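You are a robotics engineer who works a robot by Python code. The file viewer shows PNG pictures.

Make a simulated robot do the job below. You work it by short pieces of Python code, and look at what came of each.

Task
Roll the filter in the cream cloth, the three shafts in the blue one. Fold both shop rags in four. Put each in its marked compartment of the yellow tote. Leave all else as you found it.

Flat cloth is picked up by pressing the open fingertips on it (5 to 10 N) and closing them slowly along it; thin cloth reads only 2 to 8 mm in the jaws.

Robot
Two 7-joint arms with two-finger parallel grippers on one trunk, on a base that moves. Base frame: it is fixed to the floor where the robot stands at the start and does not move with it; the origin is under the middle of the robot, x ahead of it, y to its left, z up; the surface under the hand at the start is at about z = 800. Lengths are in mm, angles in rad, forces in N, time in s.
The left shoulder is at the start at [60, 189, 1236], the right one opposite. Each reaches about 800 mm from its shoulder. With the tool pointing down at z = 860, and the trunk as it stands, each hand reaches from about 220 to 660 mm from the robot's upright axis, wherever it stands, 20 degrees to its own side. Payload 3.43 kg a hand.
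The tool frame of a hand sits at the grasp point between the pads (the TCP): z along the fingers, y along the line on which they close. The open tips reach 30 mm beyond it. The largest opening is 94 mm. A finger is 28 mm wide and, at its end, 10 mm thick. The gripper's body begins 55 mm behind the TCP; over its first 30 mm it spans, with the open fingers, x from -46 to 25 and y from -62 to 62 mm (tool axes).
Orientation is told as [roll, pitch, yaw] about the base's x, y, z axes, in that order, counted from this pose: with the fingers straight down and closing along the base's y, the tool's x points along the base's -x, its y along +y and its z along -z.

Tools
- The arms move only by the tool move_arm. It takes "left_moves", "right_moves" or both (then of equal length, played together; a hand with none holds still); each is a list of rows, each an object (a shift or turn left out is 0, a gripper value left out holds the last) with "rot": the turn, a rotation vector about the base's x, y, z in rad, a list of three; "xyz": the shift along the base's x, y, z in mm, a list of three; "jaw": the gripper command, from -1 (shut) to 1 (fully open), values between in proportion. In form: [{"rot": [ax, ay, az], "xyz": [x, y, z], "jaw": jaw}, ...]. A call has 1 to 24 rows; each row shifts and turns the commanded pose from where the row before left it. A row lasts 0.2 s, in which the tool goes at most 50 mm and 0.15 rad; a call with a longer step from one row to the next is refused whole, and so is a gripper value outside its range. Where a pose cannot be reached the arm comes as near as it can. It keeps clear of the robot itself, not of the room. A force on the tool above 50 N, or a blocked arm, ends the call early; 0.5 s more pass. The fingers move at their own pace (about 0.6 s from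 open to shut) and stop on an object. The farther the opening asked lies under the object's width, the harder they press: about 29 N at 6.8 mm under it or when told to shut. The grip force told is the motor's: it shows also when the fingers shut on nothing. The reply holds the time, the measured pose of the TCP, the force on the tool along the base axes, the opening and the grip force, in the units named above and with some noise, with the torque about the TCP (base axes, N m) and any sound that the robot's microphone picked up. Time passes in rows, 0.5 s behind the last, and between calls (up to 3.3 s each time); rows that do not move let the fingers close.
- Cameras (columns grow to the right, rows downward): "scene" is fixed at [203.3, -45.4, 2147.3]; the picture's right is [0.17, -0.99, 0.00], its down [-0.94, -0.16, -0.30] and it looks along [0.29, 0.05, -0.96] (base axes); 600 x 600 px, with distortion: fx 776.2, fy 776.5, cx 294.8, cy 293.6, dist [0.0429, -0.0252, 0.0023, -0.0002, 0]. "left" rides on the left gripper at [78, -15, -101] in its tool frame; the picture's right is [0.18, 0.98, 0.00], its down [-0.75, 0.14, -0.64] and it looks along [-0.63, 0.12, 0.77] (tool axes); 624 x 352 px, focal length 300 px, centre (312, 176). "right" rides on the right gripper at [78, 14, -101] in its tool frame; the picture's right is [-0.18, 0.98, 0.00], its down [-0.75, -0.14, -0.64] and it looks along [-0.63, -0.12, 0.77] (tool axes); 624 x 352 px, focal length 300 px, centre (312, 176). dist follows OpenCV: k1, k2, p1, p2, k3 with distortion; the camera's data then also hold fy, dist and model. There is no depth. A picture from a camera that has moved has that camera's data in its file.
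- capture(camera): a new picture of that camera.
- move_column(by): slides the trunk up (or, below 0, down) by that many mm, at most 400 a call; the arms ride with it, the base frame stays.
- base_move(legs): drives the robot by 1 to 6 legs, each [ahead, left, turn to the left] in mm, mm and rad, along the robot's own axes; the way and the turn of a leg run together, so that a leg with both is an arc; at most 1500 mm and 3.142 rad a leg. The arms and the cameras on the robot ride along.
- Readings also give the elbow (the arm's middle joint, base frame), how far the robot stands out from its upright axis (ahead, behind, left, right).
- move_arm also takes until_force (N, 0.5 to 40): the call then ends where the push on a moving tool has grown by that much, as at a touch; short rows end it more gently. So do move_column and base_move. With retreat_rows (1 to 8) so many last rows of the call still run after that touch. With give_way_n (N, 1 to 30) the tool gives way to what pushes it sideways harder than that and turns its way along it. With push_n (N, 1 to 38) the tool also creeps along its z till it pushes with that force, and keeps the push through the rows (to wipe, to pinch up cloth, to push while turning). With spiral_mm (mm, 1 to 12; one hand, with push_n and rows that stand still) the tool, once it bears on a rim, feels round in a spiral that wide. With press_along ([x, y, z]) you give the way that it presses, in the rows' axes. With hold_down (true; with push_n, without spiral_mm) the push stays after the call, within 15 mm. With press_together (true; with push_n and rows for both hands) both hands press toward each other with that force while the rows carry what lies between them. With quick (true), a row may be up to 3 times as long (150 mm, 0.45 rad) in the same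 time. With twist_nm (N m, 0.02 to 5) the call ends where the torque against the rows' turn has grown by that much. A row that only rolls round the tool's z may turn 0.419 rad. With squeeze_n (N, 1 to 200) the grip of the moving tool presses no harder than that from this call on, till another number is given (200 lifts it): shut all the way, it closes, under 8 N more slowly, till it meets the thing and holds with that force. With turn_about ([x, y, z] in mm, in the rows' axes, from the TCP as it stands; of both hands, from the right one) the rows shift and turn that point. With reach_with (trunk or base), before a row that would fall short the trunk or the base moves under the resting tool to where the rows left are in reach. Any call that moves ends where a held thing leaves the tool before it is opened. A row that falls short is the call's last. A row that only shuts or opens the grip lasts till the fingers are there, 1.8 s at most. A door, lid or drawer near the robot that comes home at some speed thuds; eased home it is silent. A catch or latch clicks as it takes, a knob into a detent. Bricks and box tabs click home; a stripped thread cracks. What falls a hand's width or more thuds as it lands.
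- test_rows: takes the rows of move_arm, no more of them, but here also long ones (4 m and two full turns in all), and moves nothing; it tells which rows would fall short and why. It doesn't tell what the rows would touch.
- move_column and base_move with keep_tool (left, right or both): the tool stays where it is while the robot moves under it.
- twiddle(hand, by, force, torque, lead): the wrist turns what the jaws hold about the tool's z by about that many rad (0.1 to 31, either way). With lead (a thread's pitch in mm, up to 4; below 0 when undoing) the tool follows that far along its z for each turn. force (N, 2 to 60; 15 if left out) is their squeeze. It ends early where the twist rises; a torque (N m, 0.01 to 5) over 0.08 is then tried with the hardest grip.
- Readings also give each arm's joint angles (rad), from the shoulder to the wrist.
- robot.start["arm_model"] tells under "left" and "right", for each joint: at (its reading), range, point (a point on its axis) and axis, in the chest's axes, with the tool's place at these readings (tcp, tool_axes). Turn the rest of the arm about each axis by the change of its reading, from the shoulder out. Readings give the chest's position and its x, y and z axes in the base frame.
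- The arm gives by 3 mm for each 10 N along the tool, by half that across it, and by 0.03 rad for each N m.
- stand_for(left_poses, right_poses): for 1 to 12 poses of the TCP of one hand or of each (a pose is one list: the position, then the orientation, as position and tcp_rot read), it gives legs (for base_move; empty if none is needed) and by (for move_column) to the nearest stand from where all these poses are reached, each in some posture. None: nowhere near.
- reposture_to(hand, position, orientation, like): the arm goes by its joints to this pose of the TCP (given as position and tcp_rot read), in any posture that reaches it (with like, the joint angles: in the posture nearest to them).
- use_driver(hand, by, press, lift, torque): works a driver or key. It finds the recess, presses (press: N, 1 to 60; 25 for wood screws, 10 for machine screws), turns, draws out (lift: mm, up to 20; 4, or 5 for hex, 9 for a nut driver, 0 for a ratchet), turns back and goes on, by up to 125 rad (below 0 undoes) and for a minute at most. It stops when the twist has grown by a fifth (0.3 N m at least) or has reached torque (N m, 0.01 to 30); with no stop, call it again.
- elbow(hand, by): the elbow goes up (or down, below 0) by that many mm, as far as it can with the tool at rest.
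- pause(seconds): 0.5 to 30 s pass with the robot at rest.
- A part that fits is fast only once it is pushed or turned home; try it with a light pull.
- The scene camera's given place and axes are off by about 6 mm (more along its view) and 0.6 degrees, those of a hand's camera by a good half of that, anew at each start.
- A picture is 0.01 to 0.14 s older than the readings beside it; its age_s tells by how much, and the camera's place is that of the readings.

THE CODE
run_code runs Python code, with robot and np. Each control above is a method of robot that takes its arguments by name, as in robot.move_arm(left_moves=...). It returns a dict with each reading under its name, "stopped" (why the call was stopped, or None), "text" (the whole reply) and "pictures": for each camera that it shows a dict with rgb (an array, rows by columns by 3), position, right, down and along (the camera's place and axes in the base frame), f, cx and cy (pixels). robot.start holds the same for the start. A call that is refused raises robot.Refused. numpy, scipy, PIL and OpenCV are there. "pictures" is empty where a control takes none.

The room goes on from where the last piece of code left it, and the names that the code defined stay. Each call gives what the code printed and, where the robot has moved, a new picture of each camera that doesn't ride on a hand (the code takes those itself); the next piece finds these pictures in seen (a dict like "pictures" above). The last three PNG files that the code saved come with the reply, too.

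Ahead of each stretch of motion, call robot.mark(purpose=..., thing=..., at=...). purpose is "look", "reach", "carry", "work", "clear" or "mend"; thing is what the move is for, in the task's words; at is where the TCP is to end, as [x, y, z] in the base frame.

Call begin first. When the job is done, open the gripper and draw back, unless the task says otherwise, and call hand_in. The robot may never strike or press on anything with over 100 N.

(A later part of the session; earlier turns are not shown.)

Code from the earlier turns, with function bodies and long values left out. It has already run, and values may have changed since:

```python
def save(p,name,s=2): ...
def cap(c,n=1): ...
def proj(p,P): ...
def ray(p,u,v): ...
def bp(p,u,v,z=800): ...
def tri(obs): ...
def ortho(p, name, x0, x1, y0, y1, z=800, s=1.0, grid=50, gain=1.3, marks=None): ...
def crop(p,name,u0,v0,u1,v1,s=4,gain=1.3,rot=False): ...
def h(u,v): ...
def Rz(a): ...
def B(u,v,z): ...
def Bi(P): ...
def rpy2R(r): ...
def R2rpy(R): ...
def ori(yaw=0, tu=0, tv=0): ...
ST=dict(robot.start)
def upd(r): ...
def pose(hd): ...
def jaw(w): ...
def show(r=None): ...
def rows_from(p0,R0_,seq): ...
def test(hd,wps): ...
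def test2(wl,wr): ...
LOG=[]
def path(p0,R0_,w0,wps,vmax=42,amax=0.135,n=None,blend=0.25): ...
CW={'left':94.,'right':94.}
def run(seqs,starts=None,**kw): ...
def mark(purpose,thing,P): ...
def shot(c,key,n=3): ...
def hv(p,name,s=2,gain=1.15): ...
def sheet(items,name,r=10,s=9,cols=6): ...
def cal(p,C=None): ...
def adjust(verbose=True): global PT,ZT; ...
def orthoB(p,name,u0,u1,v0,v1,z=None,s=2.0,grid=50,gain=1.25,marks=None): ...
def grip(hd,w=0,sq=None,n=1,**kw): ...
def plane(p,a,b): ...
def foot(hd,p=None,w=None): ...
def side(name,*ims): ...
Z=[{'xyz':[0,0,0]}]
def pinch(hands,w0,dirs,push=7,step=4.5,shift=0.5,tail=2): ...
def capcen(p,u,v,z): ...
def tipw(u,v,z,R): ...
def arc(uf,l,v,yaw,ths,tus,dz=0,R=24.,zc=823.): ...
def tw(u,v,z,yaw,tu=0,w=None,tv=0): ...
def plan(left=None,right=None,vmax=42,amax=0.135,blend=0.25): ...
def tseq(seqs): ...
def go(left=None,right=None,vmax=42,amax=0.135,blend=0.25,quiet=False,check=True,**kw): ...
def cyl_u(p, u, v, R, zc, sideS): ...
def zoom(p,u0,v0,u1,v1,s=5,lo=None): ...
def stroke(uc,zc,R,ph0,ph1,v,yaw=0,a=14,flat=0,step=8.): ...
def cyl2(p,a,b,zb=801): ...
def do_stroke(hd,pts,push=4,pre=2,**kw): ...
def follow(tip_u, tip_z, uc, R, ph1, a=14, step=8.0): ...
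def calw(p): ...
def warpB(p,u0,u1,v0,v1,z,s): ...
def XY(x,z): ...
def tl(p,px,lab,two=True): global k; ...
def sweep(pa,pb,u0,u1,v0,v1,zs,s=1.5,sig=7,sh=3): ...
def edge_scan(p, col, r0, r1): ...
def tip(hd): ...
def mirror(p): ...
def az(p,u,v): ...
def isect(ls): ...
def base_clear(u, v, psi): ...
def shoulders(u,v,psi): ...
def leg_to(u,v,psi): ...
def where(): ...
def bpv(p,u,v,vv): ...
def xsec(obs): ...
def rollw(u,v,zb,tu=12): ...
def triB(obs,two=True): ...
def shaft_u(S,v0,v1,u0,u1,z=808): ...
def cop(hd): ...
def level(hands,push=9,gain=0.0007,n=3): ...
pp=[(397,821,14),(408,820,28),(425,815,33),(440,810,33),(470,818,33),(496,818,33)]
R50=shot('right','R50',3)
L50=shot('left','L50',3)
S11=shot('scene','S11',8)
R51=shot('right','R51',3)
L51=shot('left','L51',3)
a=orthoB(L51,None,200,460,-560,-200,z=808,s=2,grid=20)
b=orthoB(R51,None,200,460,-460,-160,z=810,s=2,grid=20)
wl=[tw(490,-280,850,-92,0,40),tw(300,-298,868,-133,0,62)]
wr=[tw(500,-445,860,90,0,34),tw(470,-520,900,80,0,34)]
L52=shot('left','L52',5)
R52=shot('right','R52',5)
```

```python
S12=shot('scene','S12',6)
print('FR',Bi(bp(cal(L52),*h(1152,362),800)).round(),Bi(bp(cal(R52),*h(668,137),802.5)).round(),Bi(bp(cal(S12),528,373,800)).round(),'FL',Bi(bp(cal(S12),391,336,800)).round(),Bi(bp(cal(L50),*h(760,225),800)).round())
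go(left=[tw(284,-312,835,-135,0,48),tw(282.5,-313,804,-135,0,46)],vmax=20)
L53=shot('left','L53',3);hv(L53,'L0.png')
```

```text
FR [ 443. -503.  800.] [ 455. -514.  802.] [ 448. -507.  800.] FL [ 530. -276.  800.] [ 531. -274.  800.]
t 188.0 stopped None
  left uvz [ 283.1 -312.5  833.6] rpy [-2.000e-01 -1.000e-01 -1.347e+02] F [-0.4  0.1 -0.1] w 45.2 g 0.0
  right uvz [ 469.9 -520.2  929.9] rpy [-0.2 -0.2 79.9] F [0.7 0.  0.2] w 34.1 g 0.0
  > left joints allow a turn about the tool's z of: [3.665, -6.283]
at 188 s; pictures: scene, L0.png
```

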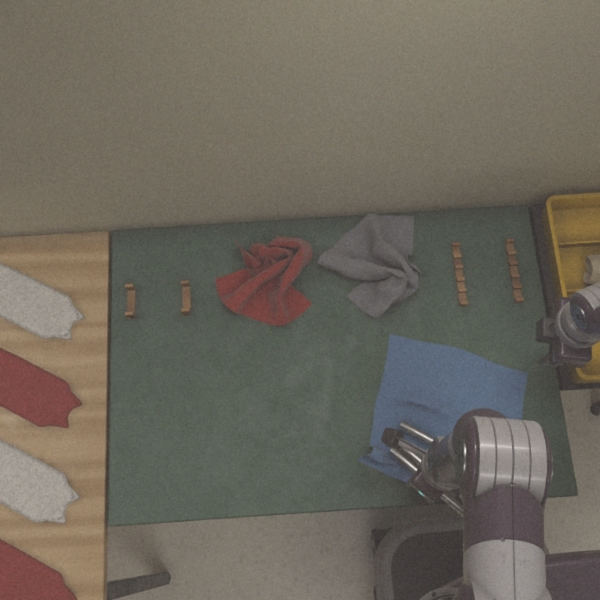

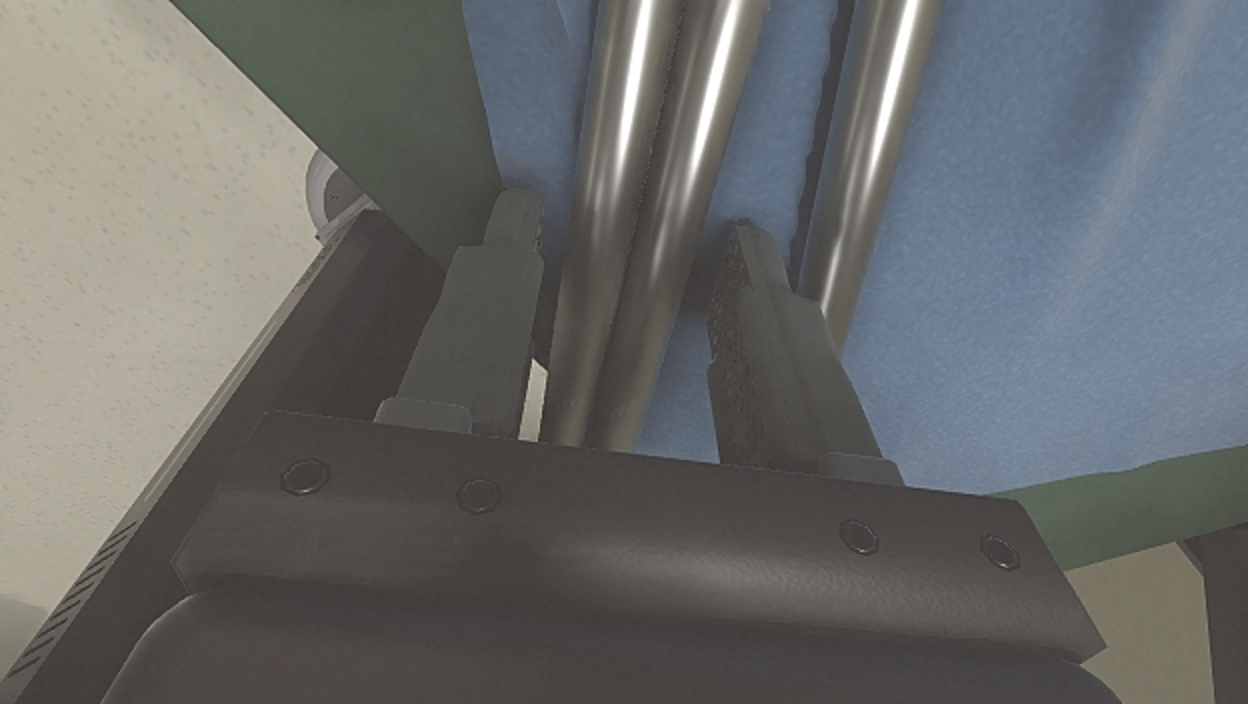

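```python
grip('left',0,28)
E=np.array([0.939,-0.343]);Nn=np.array([0.343,0.939]);FM=np.array([488.,-390.])
def cp_(d,l,z,yaw=-110,w=None):
    q=FM-d*E+l*Nn;return tw(q[0],q[1],z,yaw,0,w)
mark('mend','shafts',cp_(118,-5,804)[0])
go(left=[tw(283,-313,835,-135),cp_(122,-3,838,-112),cp_(118,-5,810)],vmax=20)
L54=shot('left','L54',3);hv(L54,'L0.png')
```

```text
t 193.1 stopped None
  left uvz [ 282.4 -312.2  834. ] rpy [ 2.000e-01  1.000e-01 -1.349e+02] F [-0.1 -0.3  2.1] w 31.2 g 29.1
  right uvz [ 469.7 -520.2  930.1] rpy [-0.2 -0.2 79.9] F [ 0.6 -0.1  0.6] w 34.1 g 0.2
  > left joints allow a turn about the tool's z of: [3.665, -6.283]
t 195.5 stopped None
  left uvz [ 375.4 -354.5  838.4] rpy [-1.000e-01  1.000e-01 -1.103e+02] F [-0.1 -0.1 -5.4] w 31.2 g 29.0
  right uvz [ 469.7 -520.1  930.1] rpy [-0.2 -0.2 79.9] F [0.4 0.1 0.4] w 34.1 g 0.1
  > left joints allow a turn about the tool's z of: [1.222, -4.712]
at 196 s; pictures: scene, L0.png
```

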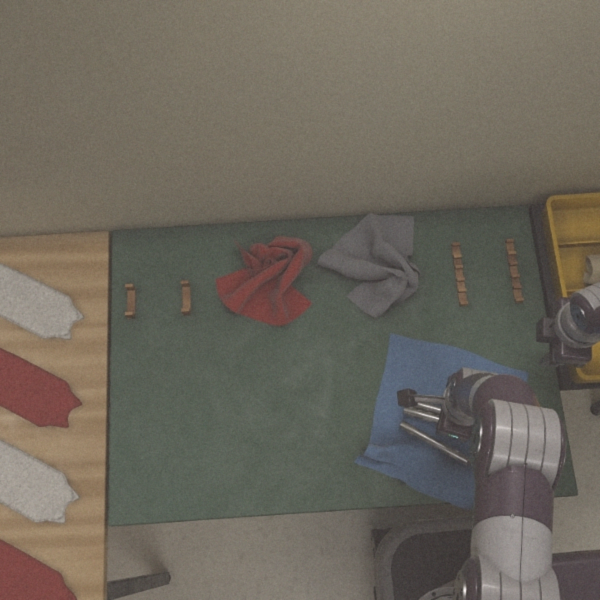

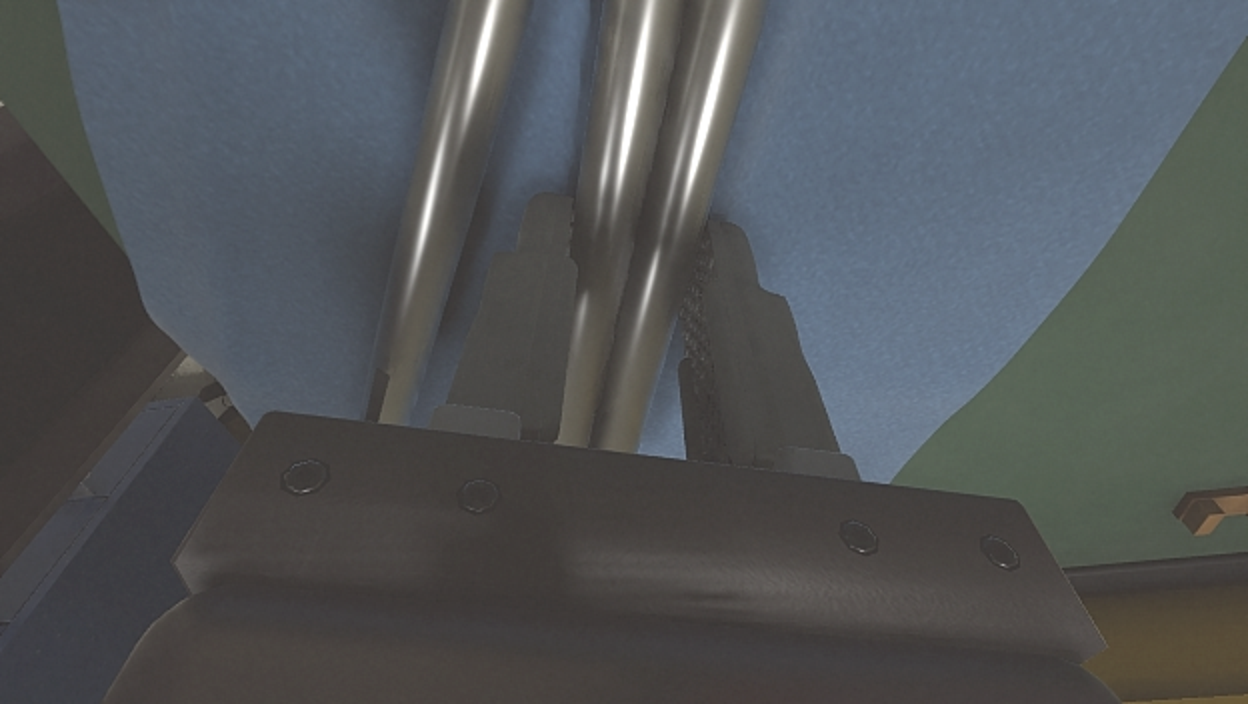

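```python
go(left=[cp_(118,-5,799)],vmax=2,until_force=4.5);print(tip('left'))
p,R=pose('left');CW['left']=31.2
run({'left':[(p+[0,0,-0.3],R,34.5),(p,R,38),(p+[0,0,4],R,41)]},squeeze_n=200)
go(left=[cp_(118,-5,826,-110,46),cp_(143,-6,828,-110,88),cp_(143,-6,820,-110,88)],vmax=10)
L55=shot('left','L55',3);hv(L55,'L0.png')
orthoB(L55,'o.png',240,460,-480,-240,z=808.5,s=4,grid=20,marks=foot('left'))
```

```text
t 200.4 stopped stopped in row 6 (left hand): the force on the tool changed by as much as was asked; the commanded pose now lies on the row's line, as far along as the tool got
  left uvz [ 376.9 -354.1  833.3] rpy [ 3.000e-01  1.000e-01 -1.099e+02] F [ 1.3 -0.5  0.1] w 31.2 g 28.6
  right uvz [ 469.9 -520.3  929.9] rpy [-0.2 -0.2 79.9] F [0.4 0.  0.5] w 34.1 g 0.0
  > left joints allow a turn about the tool's z of: [1.222, -4.712]
  > stopped in row 6 (left hand): the force on the tool changed by as much as was asked; the commanded pose now lies on the row's line, as far along as the tool got
[ 377.04203062 -354.06696882  803.300435  ]
t 203.4 stopped None
  left uvz [ 351.9 -346.2  849.5] rpy [ 2.000e-01 -1.000e-01 -1.099e+02] F [-0.2 -0.1 -0.1] w 88.4 g 0.1
  right uvz [ 469.9 -520.2  930. ] rpy [-0.2 -0.2 79.9] F [0.3 0.  0.5] w 34.1 g 0.1
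  > left joints allow a turn about the tool's z of: [1.222, -4.712]
at 203 s; pictures: scene, L0.png, o.png
```

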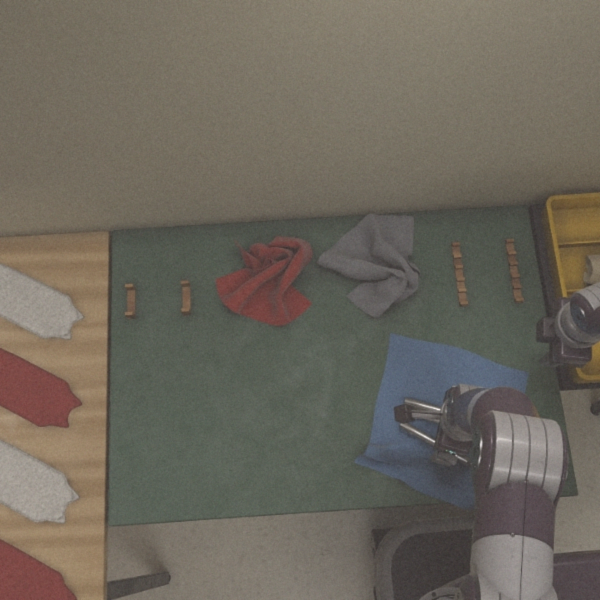

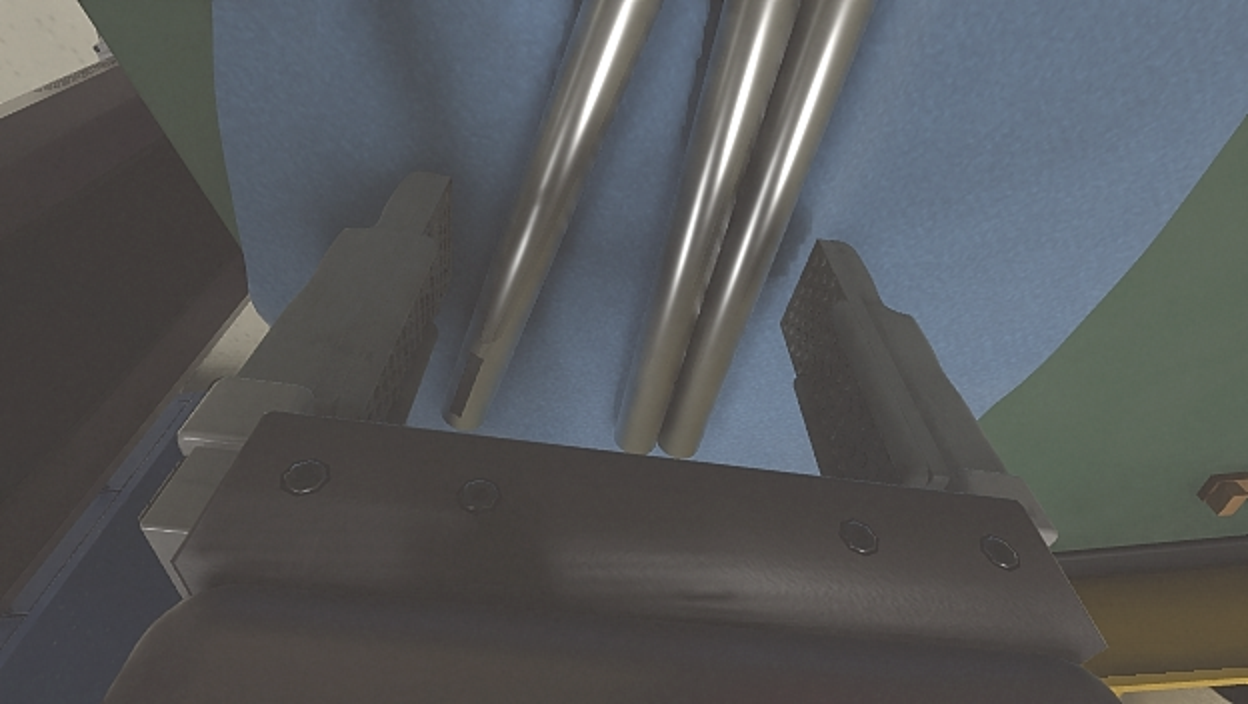

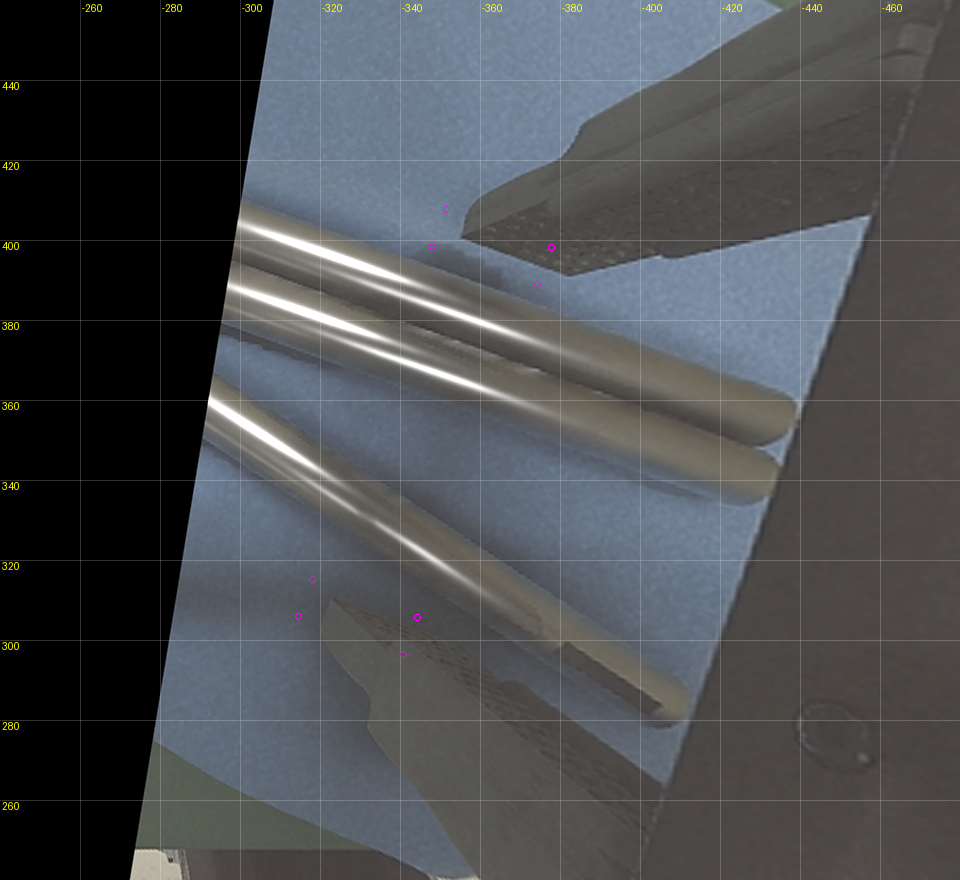

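```python
go(left=[cp_(143,-6,804.5,-110,None)],vmax=8,quiet=True)
go(left=[cp_(138,-6,804.5,-110,76),cp_(125,-6,804.5,-110,49)],vmax=1.6)
L56=shot('left','L56',3);hv(L56,'L0.png')
```

```text
t 207.2 stopped None
  left uvz [ 368.9 -353.2  834.5] rpy [  -0.2   -0.3 -109.9] F [-0.5  0.  -0.1] w 50.7 g 0.1
  right uvz [ 469.8 -520.2  930. ] rpy [-0.2 -0.2 79.9] F [ 0.3 -0.2  0.5] w 34.1 g 0.0
  > left joints allow a turn about the tool's z of: [1.222, -4.712]
at 207 s; pictures: scene, L0.png
```

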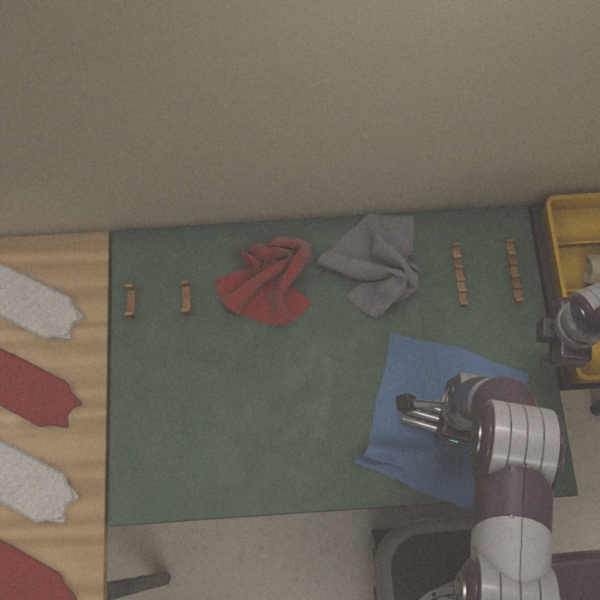

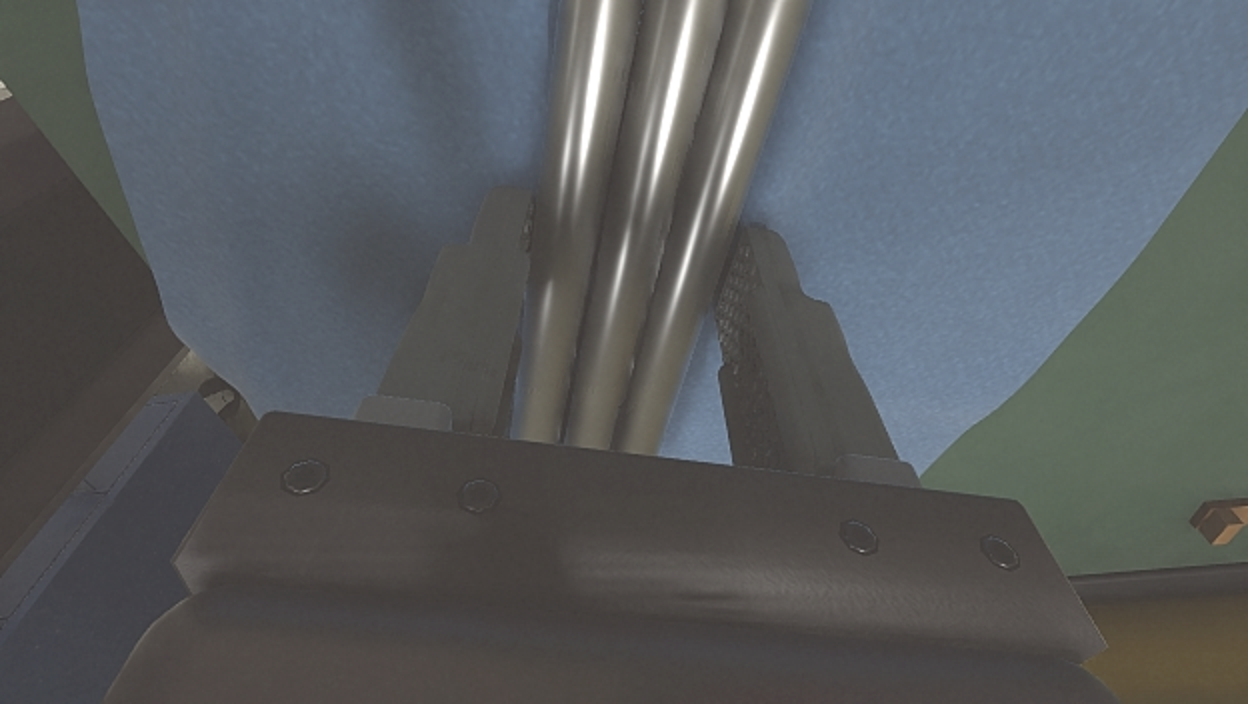

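```python
show()
def cpR(d,l,z,yaw=70,w=None):
    q=FM-d*E+l*Nn+[9.5,-3];return tw(q[0],q[1],z+2.5,yaw,0,w)
p,R=pose('left')
mark('clear','shafts',p+[0,0,30])
go(left=[cp_(125,-6,805,-110,55),cp_(125,-6,832,-110,57)],vmax=10,quiet=True)
wl=[cp_(60,60,838,-110,40),cp_(27,78,818,-110,34)]
wr=[cpR(22,-100,850,72,34),cpR(27,-78,818,70,34)]
mark('reach','blue cloth',(wl[-1][0]+wr[-1][0])/2)
go(left=wl,right=wr,vmax=25)
R57=shot('right','R57',3);L57=shot('left','L57',3)
a=orthoB(L57,None,340,560,-400,-220,z=800,s=3.5,grid=20,marks=foot('left'))
b=orthoB(R57,None,300,520,-540,-360,z=802.5,s=3.5,grid=20,marks=foot('right'))
side('o.png',a,b);hv(L57,'L.png');hv(R57,'R.png',gain=1.4)
```

```text
t 207.2 stopped None
  left uvz [ 368.9 -353.2  834.5] rpy [  -0.2   -0.3 -109.9] F [-0.5  0.  -0.1] w 50.7 g 0.1
  right uvz [ 469.8 -520.2  930. ] rpy [-0.2 -0.2 79.9] F [ 0.3 -0.2  0.5] w 34.1 g 0.0
  > left joints allow a turn about the tool's z of: [1.222, -4.712]
t 210.6 stopped None
  left uvz [ 489.3 -307.5  847.5] rpy [-1.000e-01  2.000e-01 -1.101e+02] F [-0.3  0.1 -0.4] w 33.0 g 0.0
  right uvz [ 444.9 -456.7  850.7] rpy [-0.3  0.1 70.1] F [0.4 0.  0.6] w 34.1 g 0.0
  > left joints allow a turn about the tool's z of: [1.047, -4.712]
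  > right joints allow a turn about the tool's z of: [3.665, -2.269]
at 211 s; pictures: scene, o.png, L.png, R.png
```

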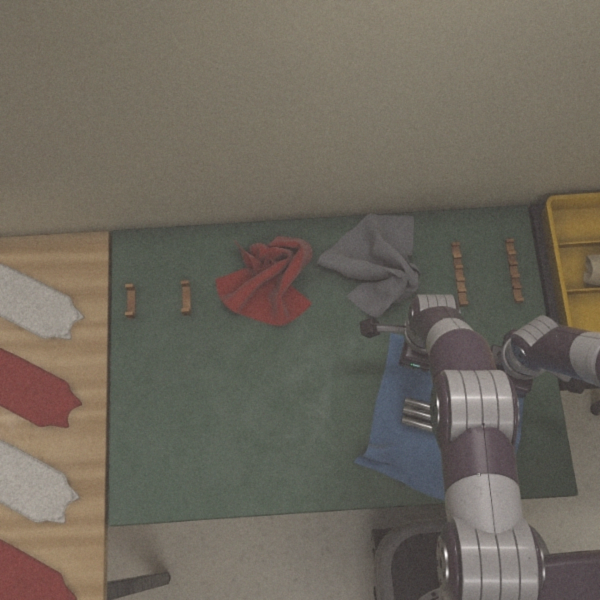

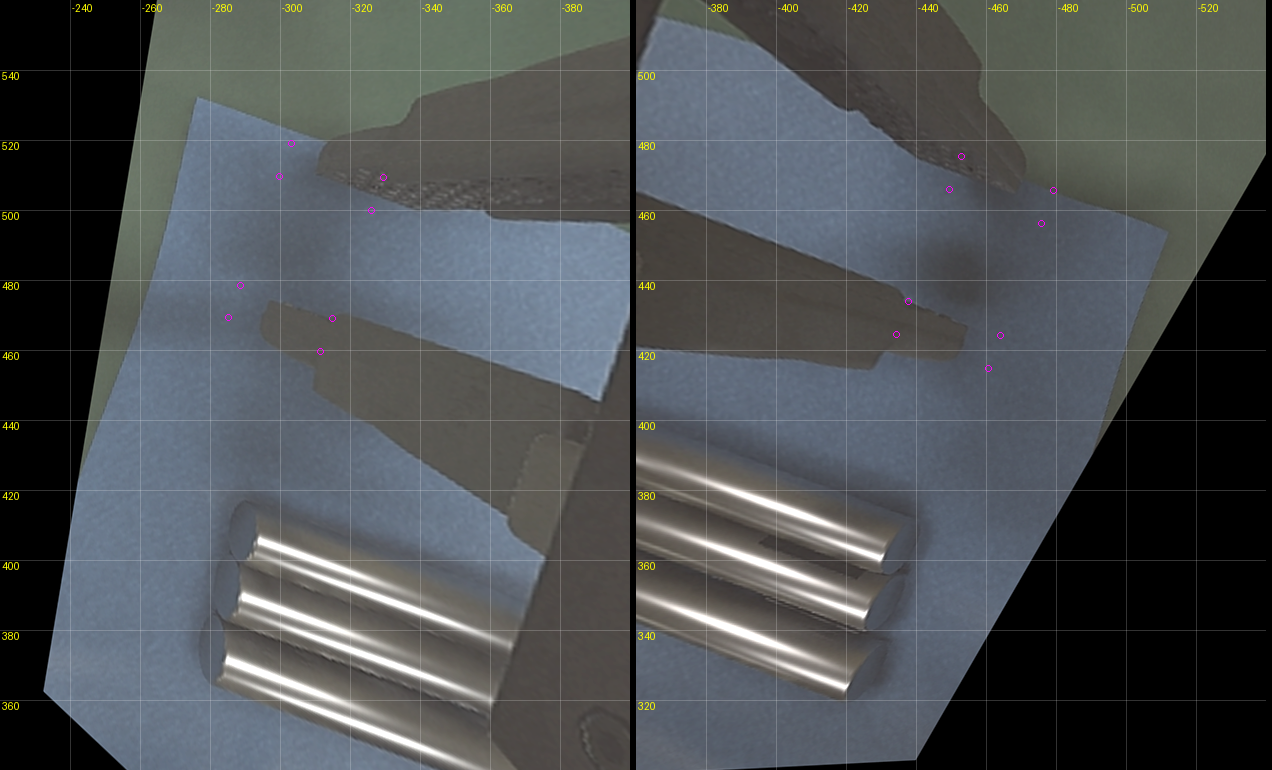

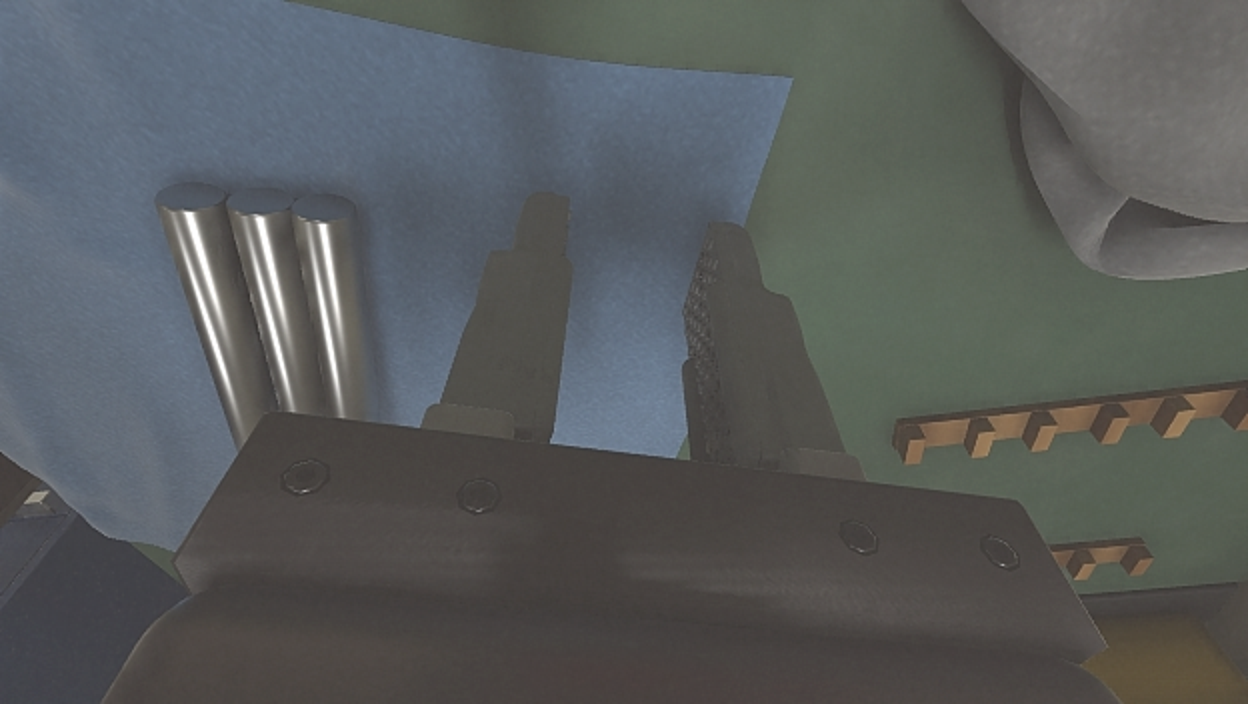

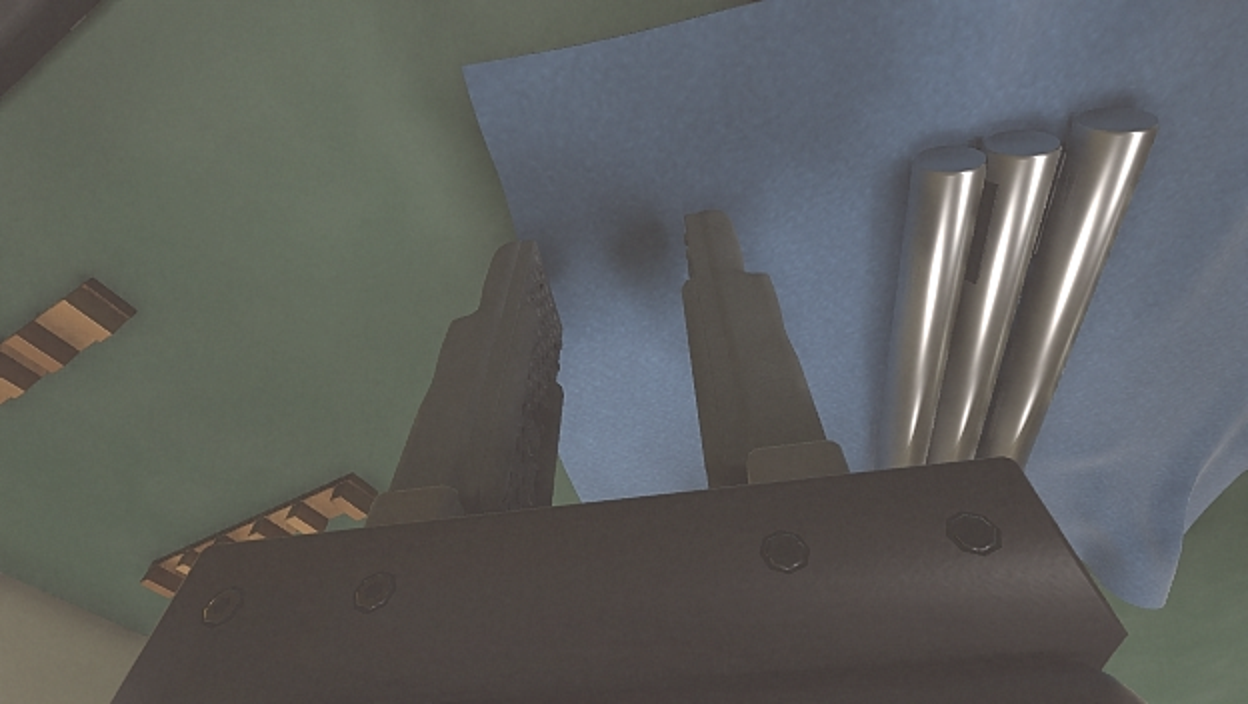

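```python
ps=shot('scene','s_b0');pl=shot('left','l_b0');pr=shot('right','r_b0')
orthoB(ps,'o_s.png',150,850,-700,250,z=802,s=1.2,grid=50,marks=foot('left')+foot('right'))
hv(pl,'hl.png');hv(pr,'hr.png')
print(tip('left'),tip('right'))
```

```text
[ 489.27121378 -307.40797532  817.5003    ] [ 444.99462794 -456.80958669  820.700435  ]
at 211 s; pictures: o_s.png, hl.png, hr.png
```

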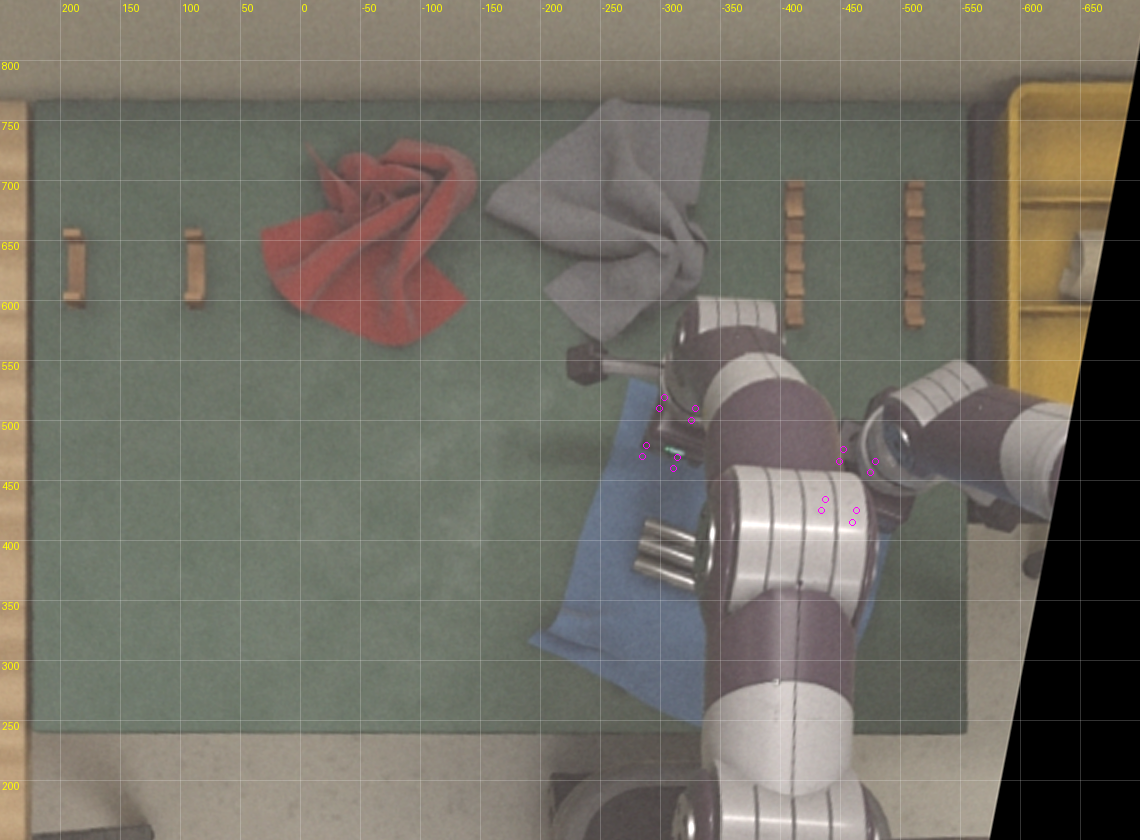

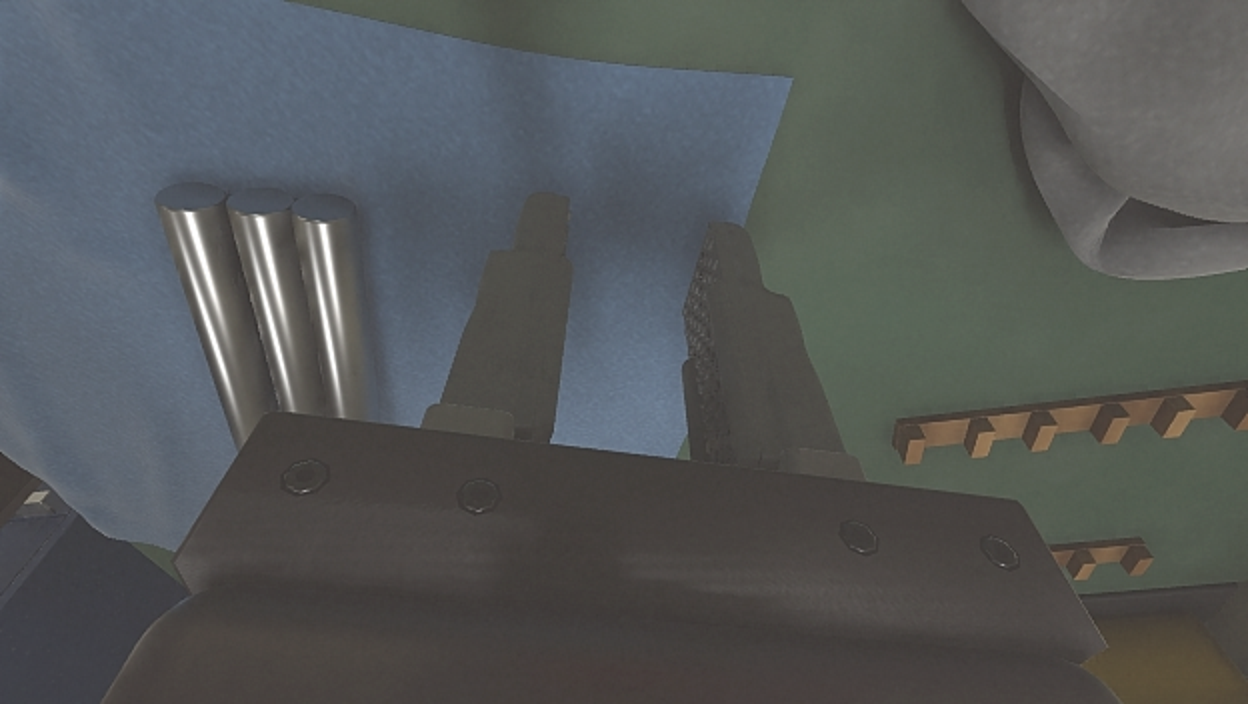

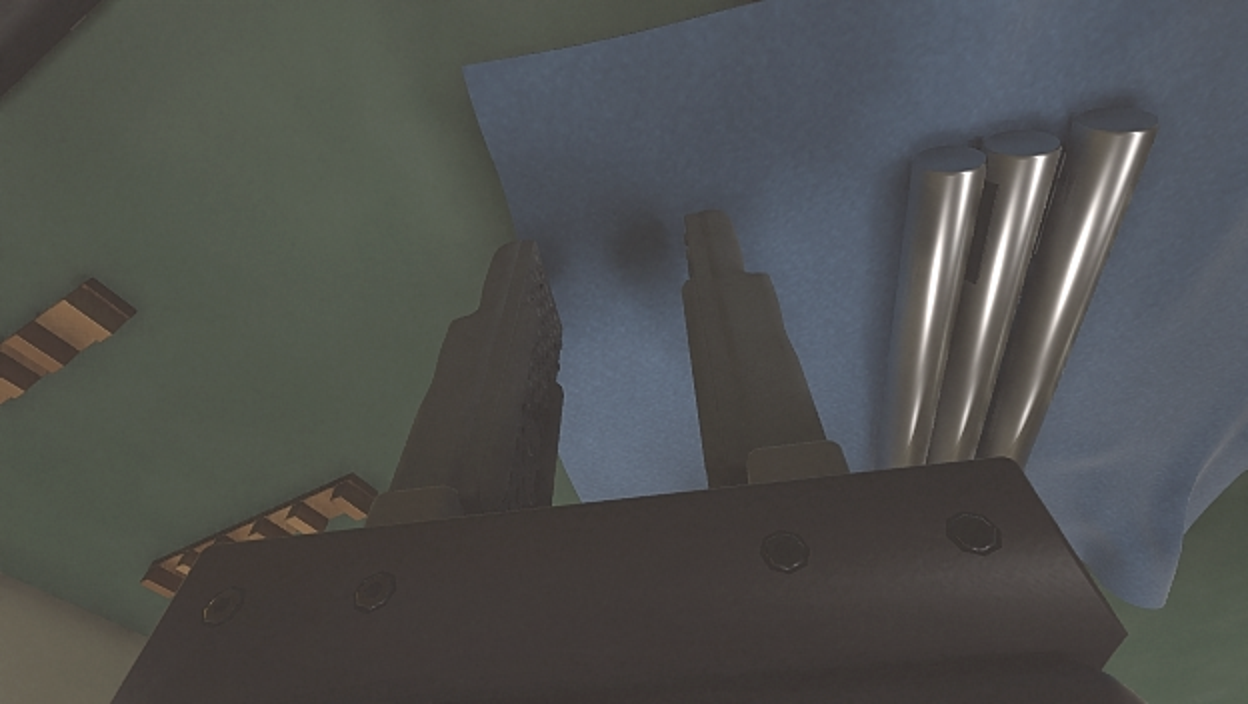

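```python
def cp2(hd,d,l,z,w=None,tilt=0):
    q=FM-d*E+l*Nn
    if hd=='right': q=q+[9.5,-3]; z+=2.5
    return tw(q[0],q[1],z,-110 if hd=='left' else 70,tilt*E[0],w,tilt*E[1])
wl=cp2('left',25,78,803.5,tilt=-1.2);wr=cp2('right',27,-78,803.5,tilt=-1.2)
mark('reach','far edge of the blue cloth',wl[0])
go(left=[wl],right=[wr],vmax=8)
r=upd(robot.move_arm(left_moves=Z*5,right_moves=Z*5,push_n=8));show(r)
print(cop('left'),cop('right'),tip('left'),tip('right'))
print(Bi(pose('left')[1][:,1]),Bi(pose('right')[1][:,1]))
```

```text
t 211.6 stopped None
  left uvz [ 491.9 -308.1  833.7] rpy [-1.000e+00 -1.000e-01 -1.101e+02] F [-0.3 -0.2 -0.3] w 33.0 g 0.1
  right uvz [ 446.1 -457.1  836.2] rpy [ 1.3 -0.3 70. ] F [ 0.1 -0.   0.5] w 34.1 g 0.1
  > left joints allow a turn about the tool's z of: [1.047, -4.712]
  > right joints allow a turn about the tool's z of: [3.665, -2.094]
t 212.8 stopped None
  left uvz [ 491.7 -308.5  827.5] rpy [-6.000e-01 -1.000e-01 -1.101e+02] F [-2.3 -0.6  9.1] w 32.8 g 0.1
  right uvz [ 446.  -457.2  832.7] rpy [ 0.9 -0.4 70.1] F [ 0.1 -0.   8. ] w 33.8 g 0.1
  > left joints allow a turn about the tool's z of: [1.047, -4.712]
  > right joints allow a turn about the tool's z of: [3.665, -2.094]
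(np.float64(0.4), np.float64(29.4), np.float64(9.1)) (np.float64(-4.2), np.float64(-5.9), np.float64(8.0)) [ 491.42998974 -308.46038001  797.50151499] [ 445.61483157 -456.81482393  802.70457482]
[ 0.9393393  -0.34284352 -0.00999983] [-0.94013014  0.34043995  0.01599893]
at 213 s; pictures: scene
```

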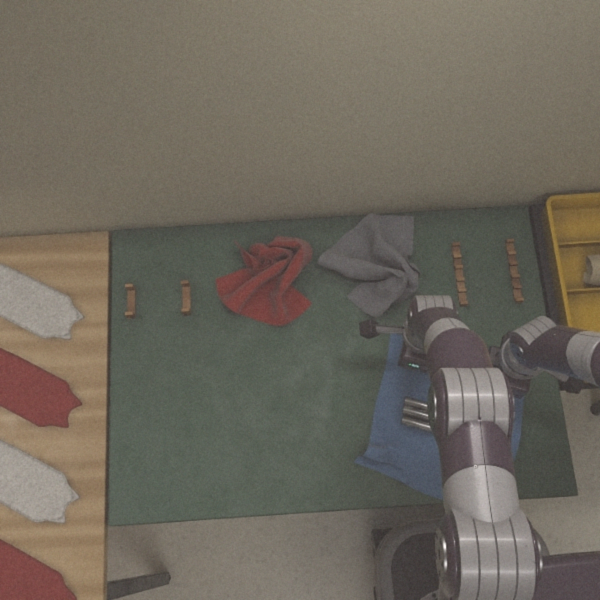

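```python
level(['left'],push=8,gain=0.00045)
print(cop('left'),cop('right'),ST['left_force'],ST['left_moment'])
```

```text
{'left': (np.float64(1.0), np.float64(12.7), np.float64(6.3))}
(np.float64(1.0), np.float64(12.7), np.float64(6.3)) (np.float64(-2.0), np.float64(-8.2), np.float64(8.3)) [-0.3, -0.9, 6.3] [-0.03, -0.07, 0.02]
at 214 s; pictures: scene
```

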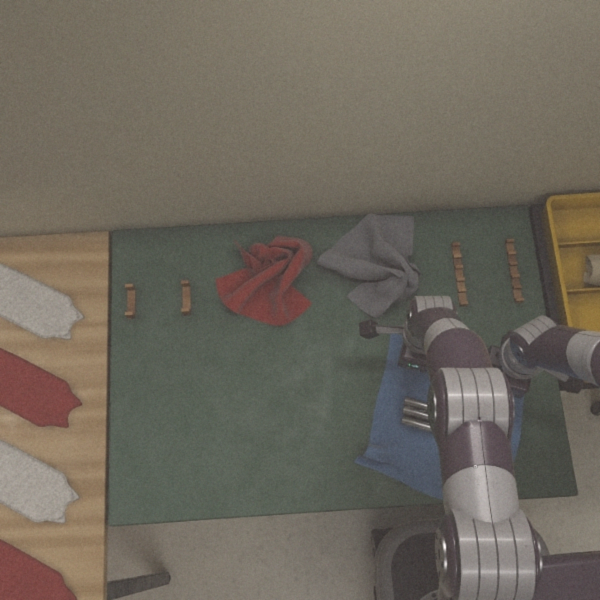

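```python
Eb=B(E[0],E[1],0)
mark('work','pinch the far edge of the blue cloth',pose('left')[0]-Eb*15)
pinch(['left','right'],34,{'left':-Eb,'right':-Eb},push=8)
pl=shot('left','l_b1');pr=shot('right','r_b1');hv(pl,'hl.png');hv(pr,'hr.png');print(tip('left'),tip('right'))
```

```text
t 215.8 stopped None
  left uvz [ 478.3 -303.8  827.5] rpy [-2.000e-01 -1.000e-01 -1.099e+02] F [ 0.6 -1.   9.1] w 6.5 g 19.3
  right uvz [ 433.2 -451.1  832.3] rpy [ 1.3 -0.3 70.1] F [ 1.9 -0.8  6.9] w 0.0 g 0.6
  > left joints allow a turn about the tool's z of: [1.047, -4.712]
  > right joints allow a turn about the tool's z of: [3.665, -2.094]
[ 478.16560604 -303.7708347   797.50015   ] [ 432.55237197 -450.74677864  802.30830955]
at 216 s; pictures: scene, hl.png, hr.png
```

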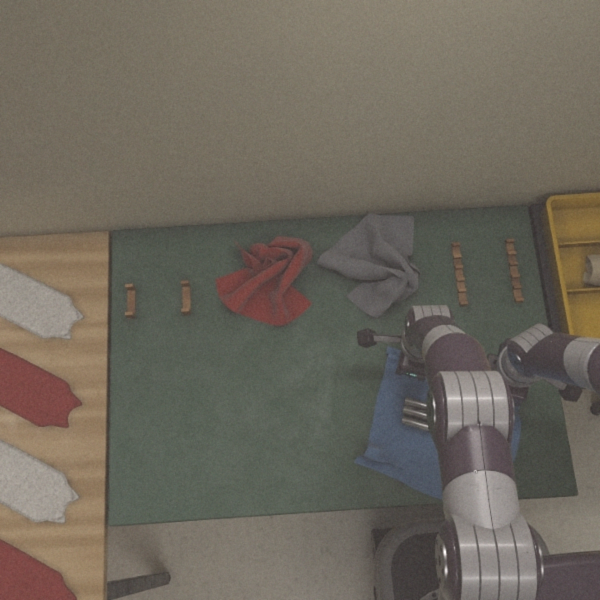

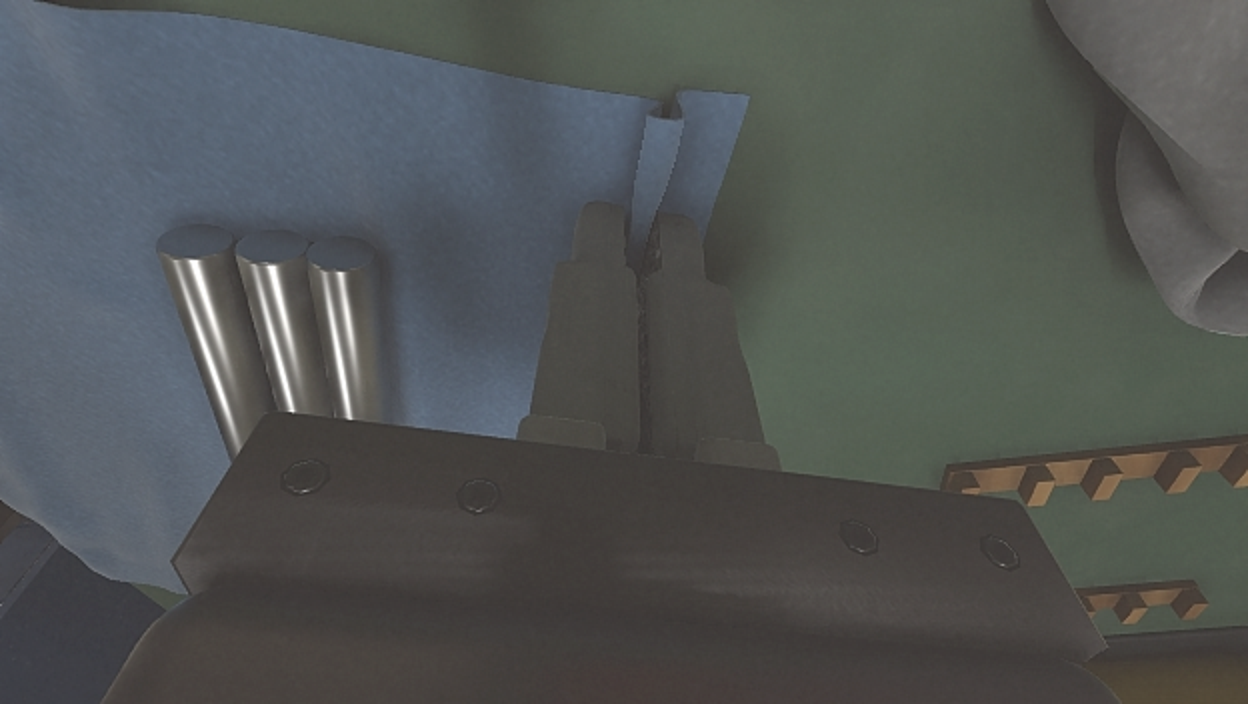

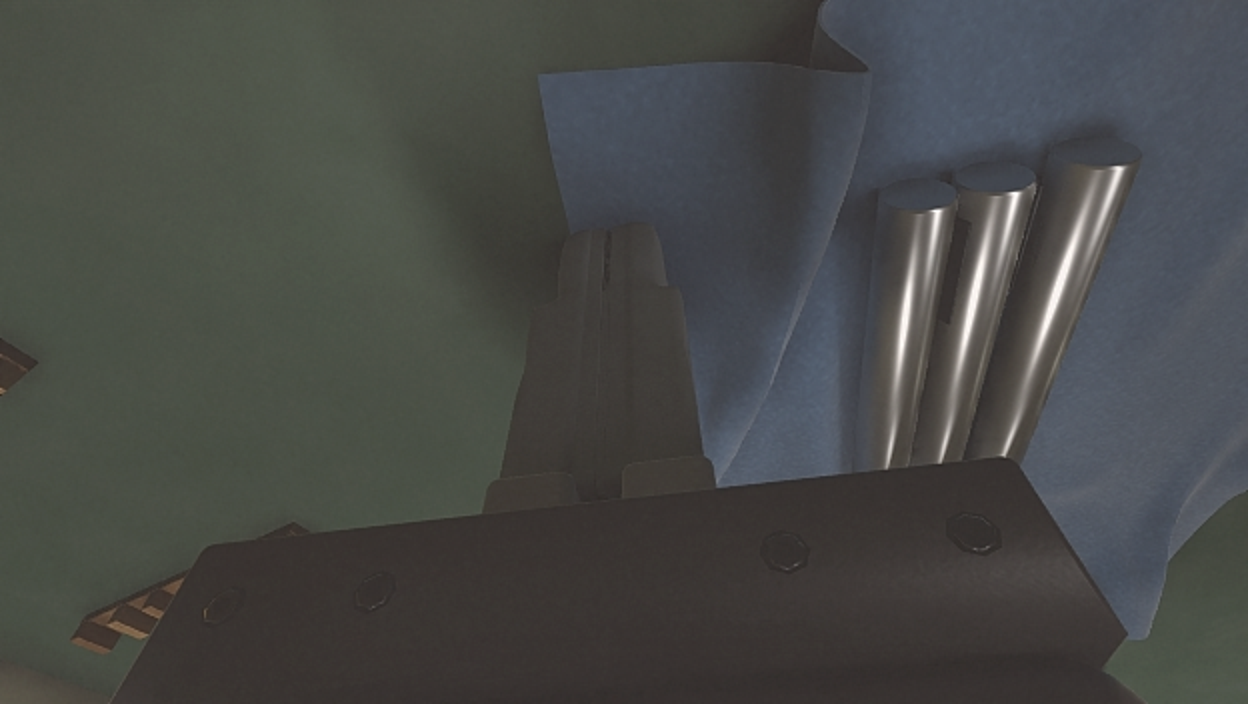

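```python
print(cop('right'),ST['right_moment'])
mark('mend','right pinch on the far edge of the blue cloth',pose('right')[0]+Eb*14)
n=5;d=Eb*14/n
r=upd(robot.move_arm(right_moves=[{'xyz':[float(a) for a in d],'jaw':jaw(34*(i+1)/n)} for i in range(n)]+Z*2,push_n=7));CW['right']=34;show(r)
print(cop('right'),ST['right_moment'])
pr=shot('right','r_b2');hv(pr,'hr.png');print(tip('left'),tip('right'))
```

```text
(np.float64(-3.4), np.float64(5.5), np.float64(6.9)) [0.02, -0.02, -0.02]
t 217.4 stopped None
  left uvz [ 478.2 -303.7  827.5] rpy [-1.000e-01 -2.000e-01 -1.099e+02] F [ 0.5 -1.3  9.6] w 6.5 g 19.1
  right uvz [ 444.9 -456.5  832.7] rpy [ 0.9 -0.4 69.9] F [-0.2  2.   6.7] w 33.5 g 0.1
  > right joints allow a turn about the tool's z of: [3.665, -2.094]
(np.float64(5.7), np.float64(-14.8), np.float64(6.7)) [0.01, -0.07, 0.04]
[ 478.09935225 -303.71695107  797.500195  ] [ 444.54186672 -456.14554087  802.70457482]
at 217 s; pictures: scene, hr.png
```

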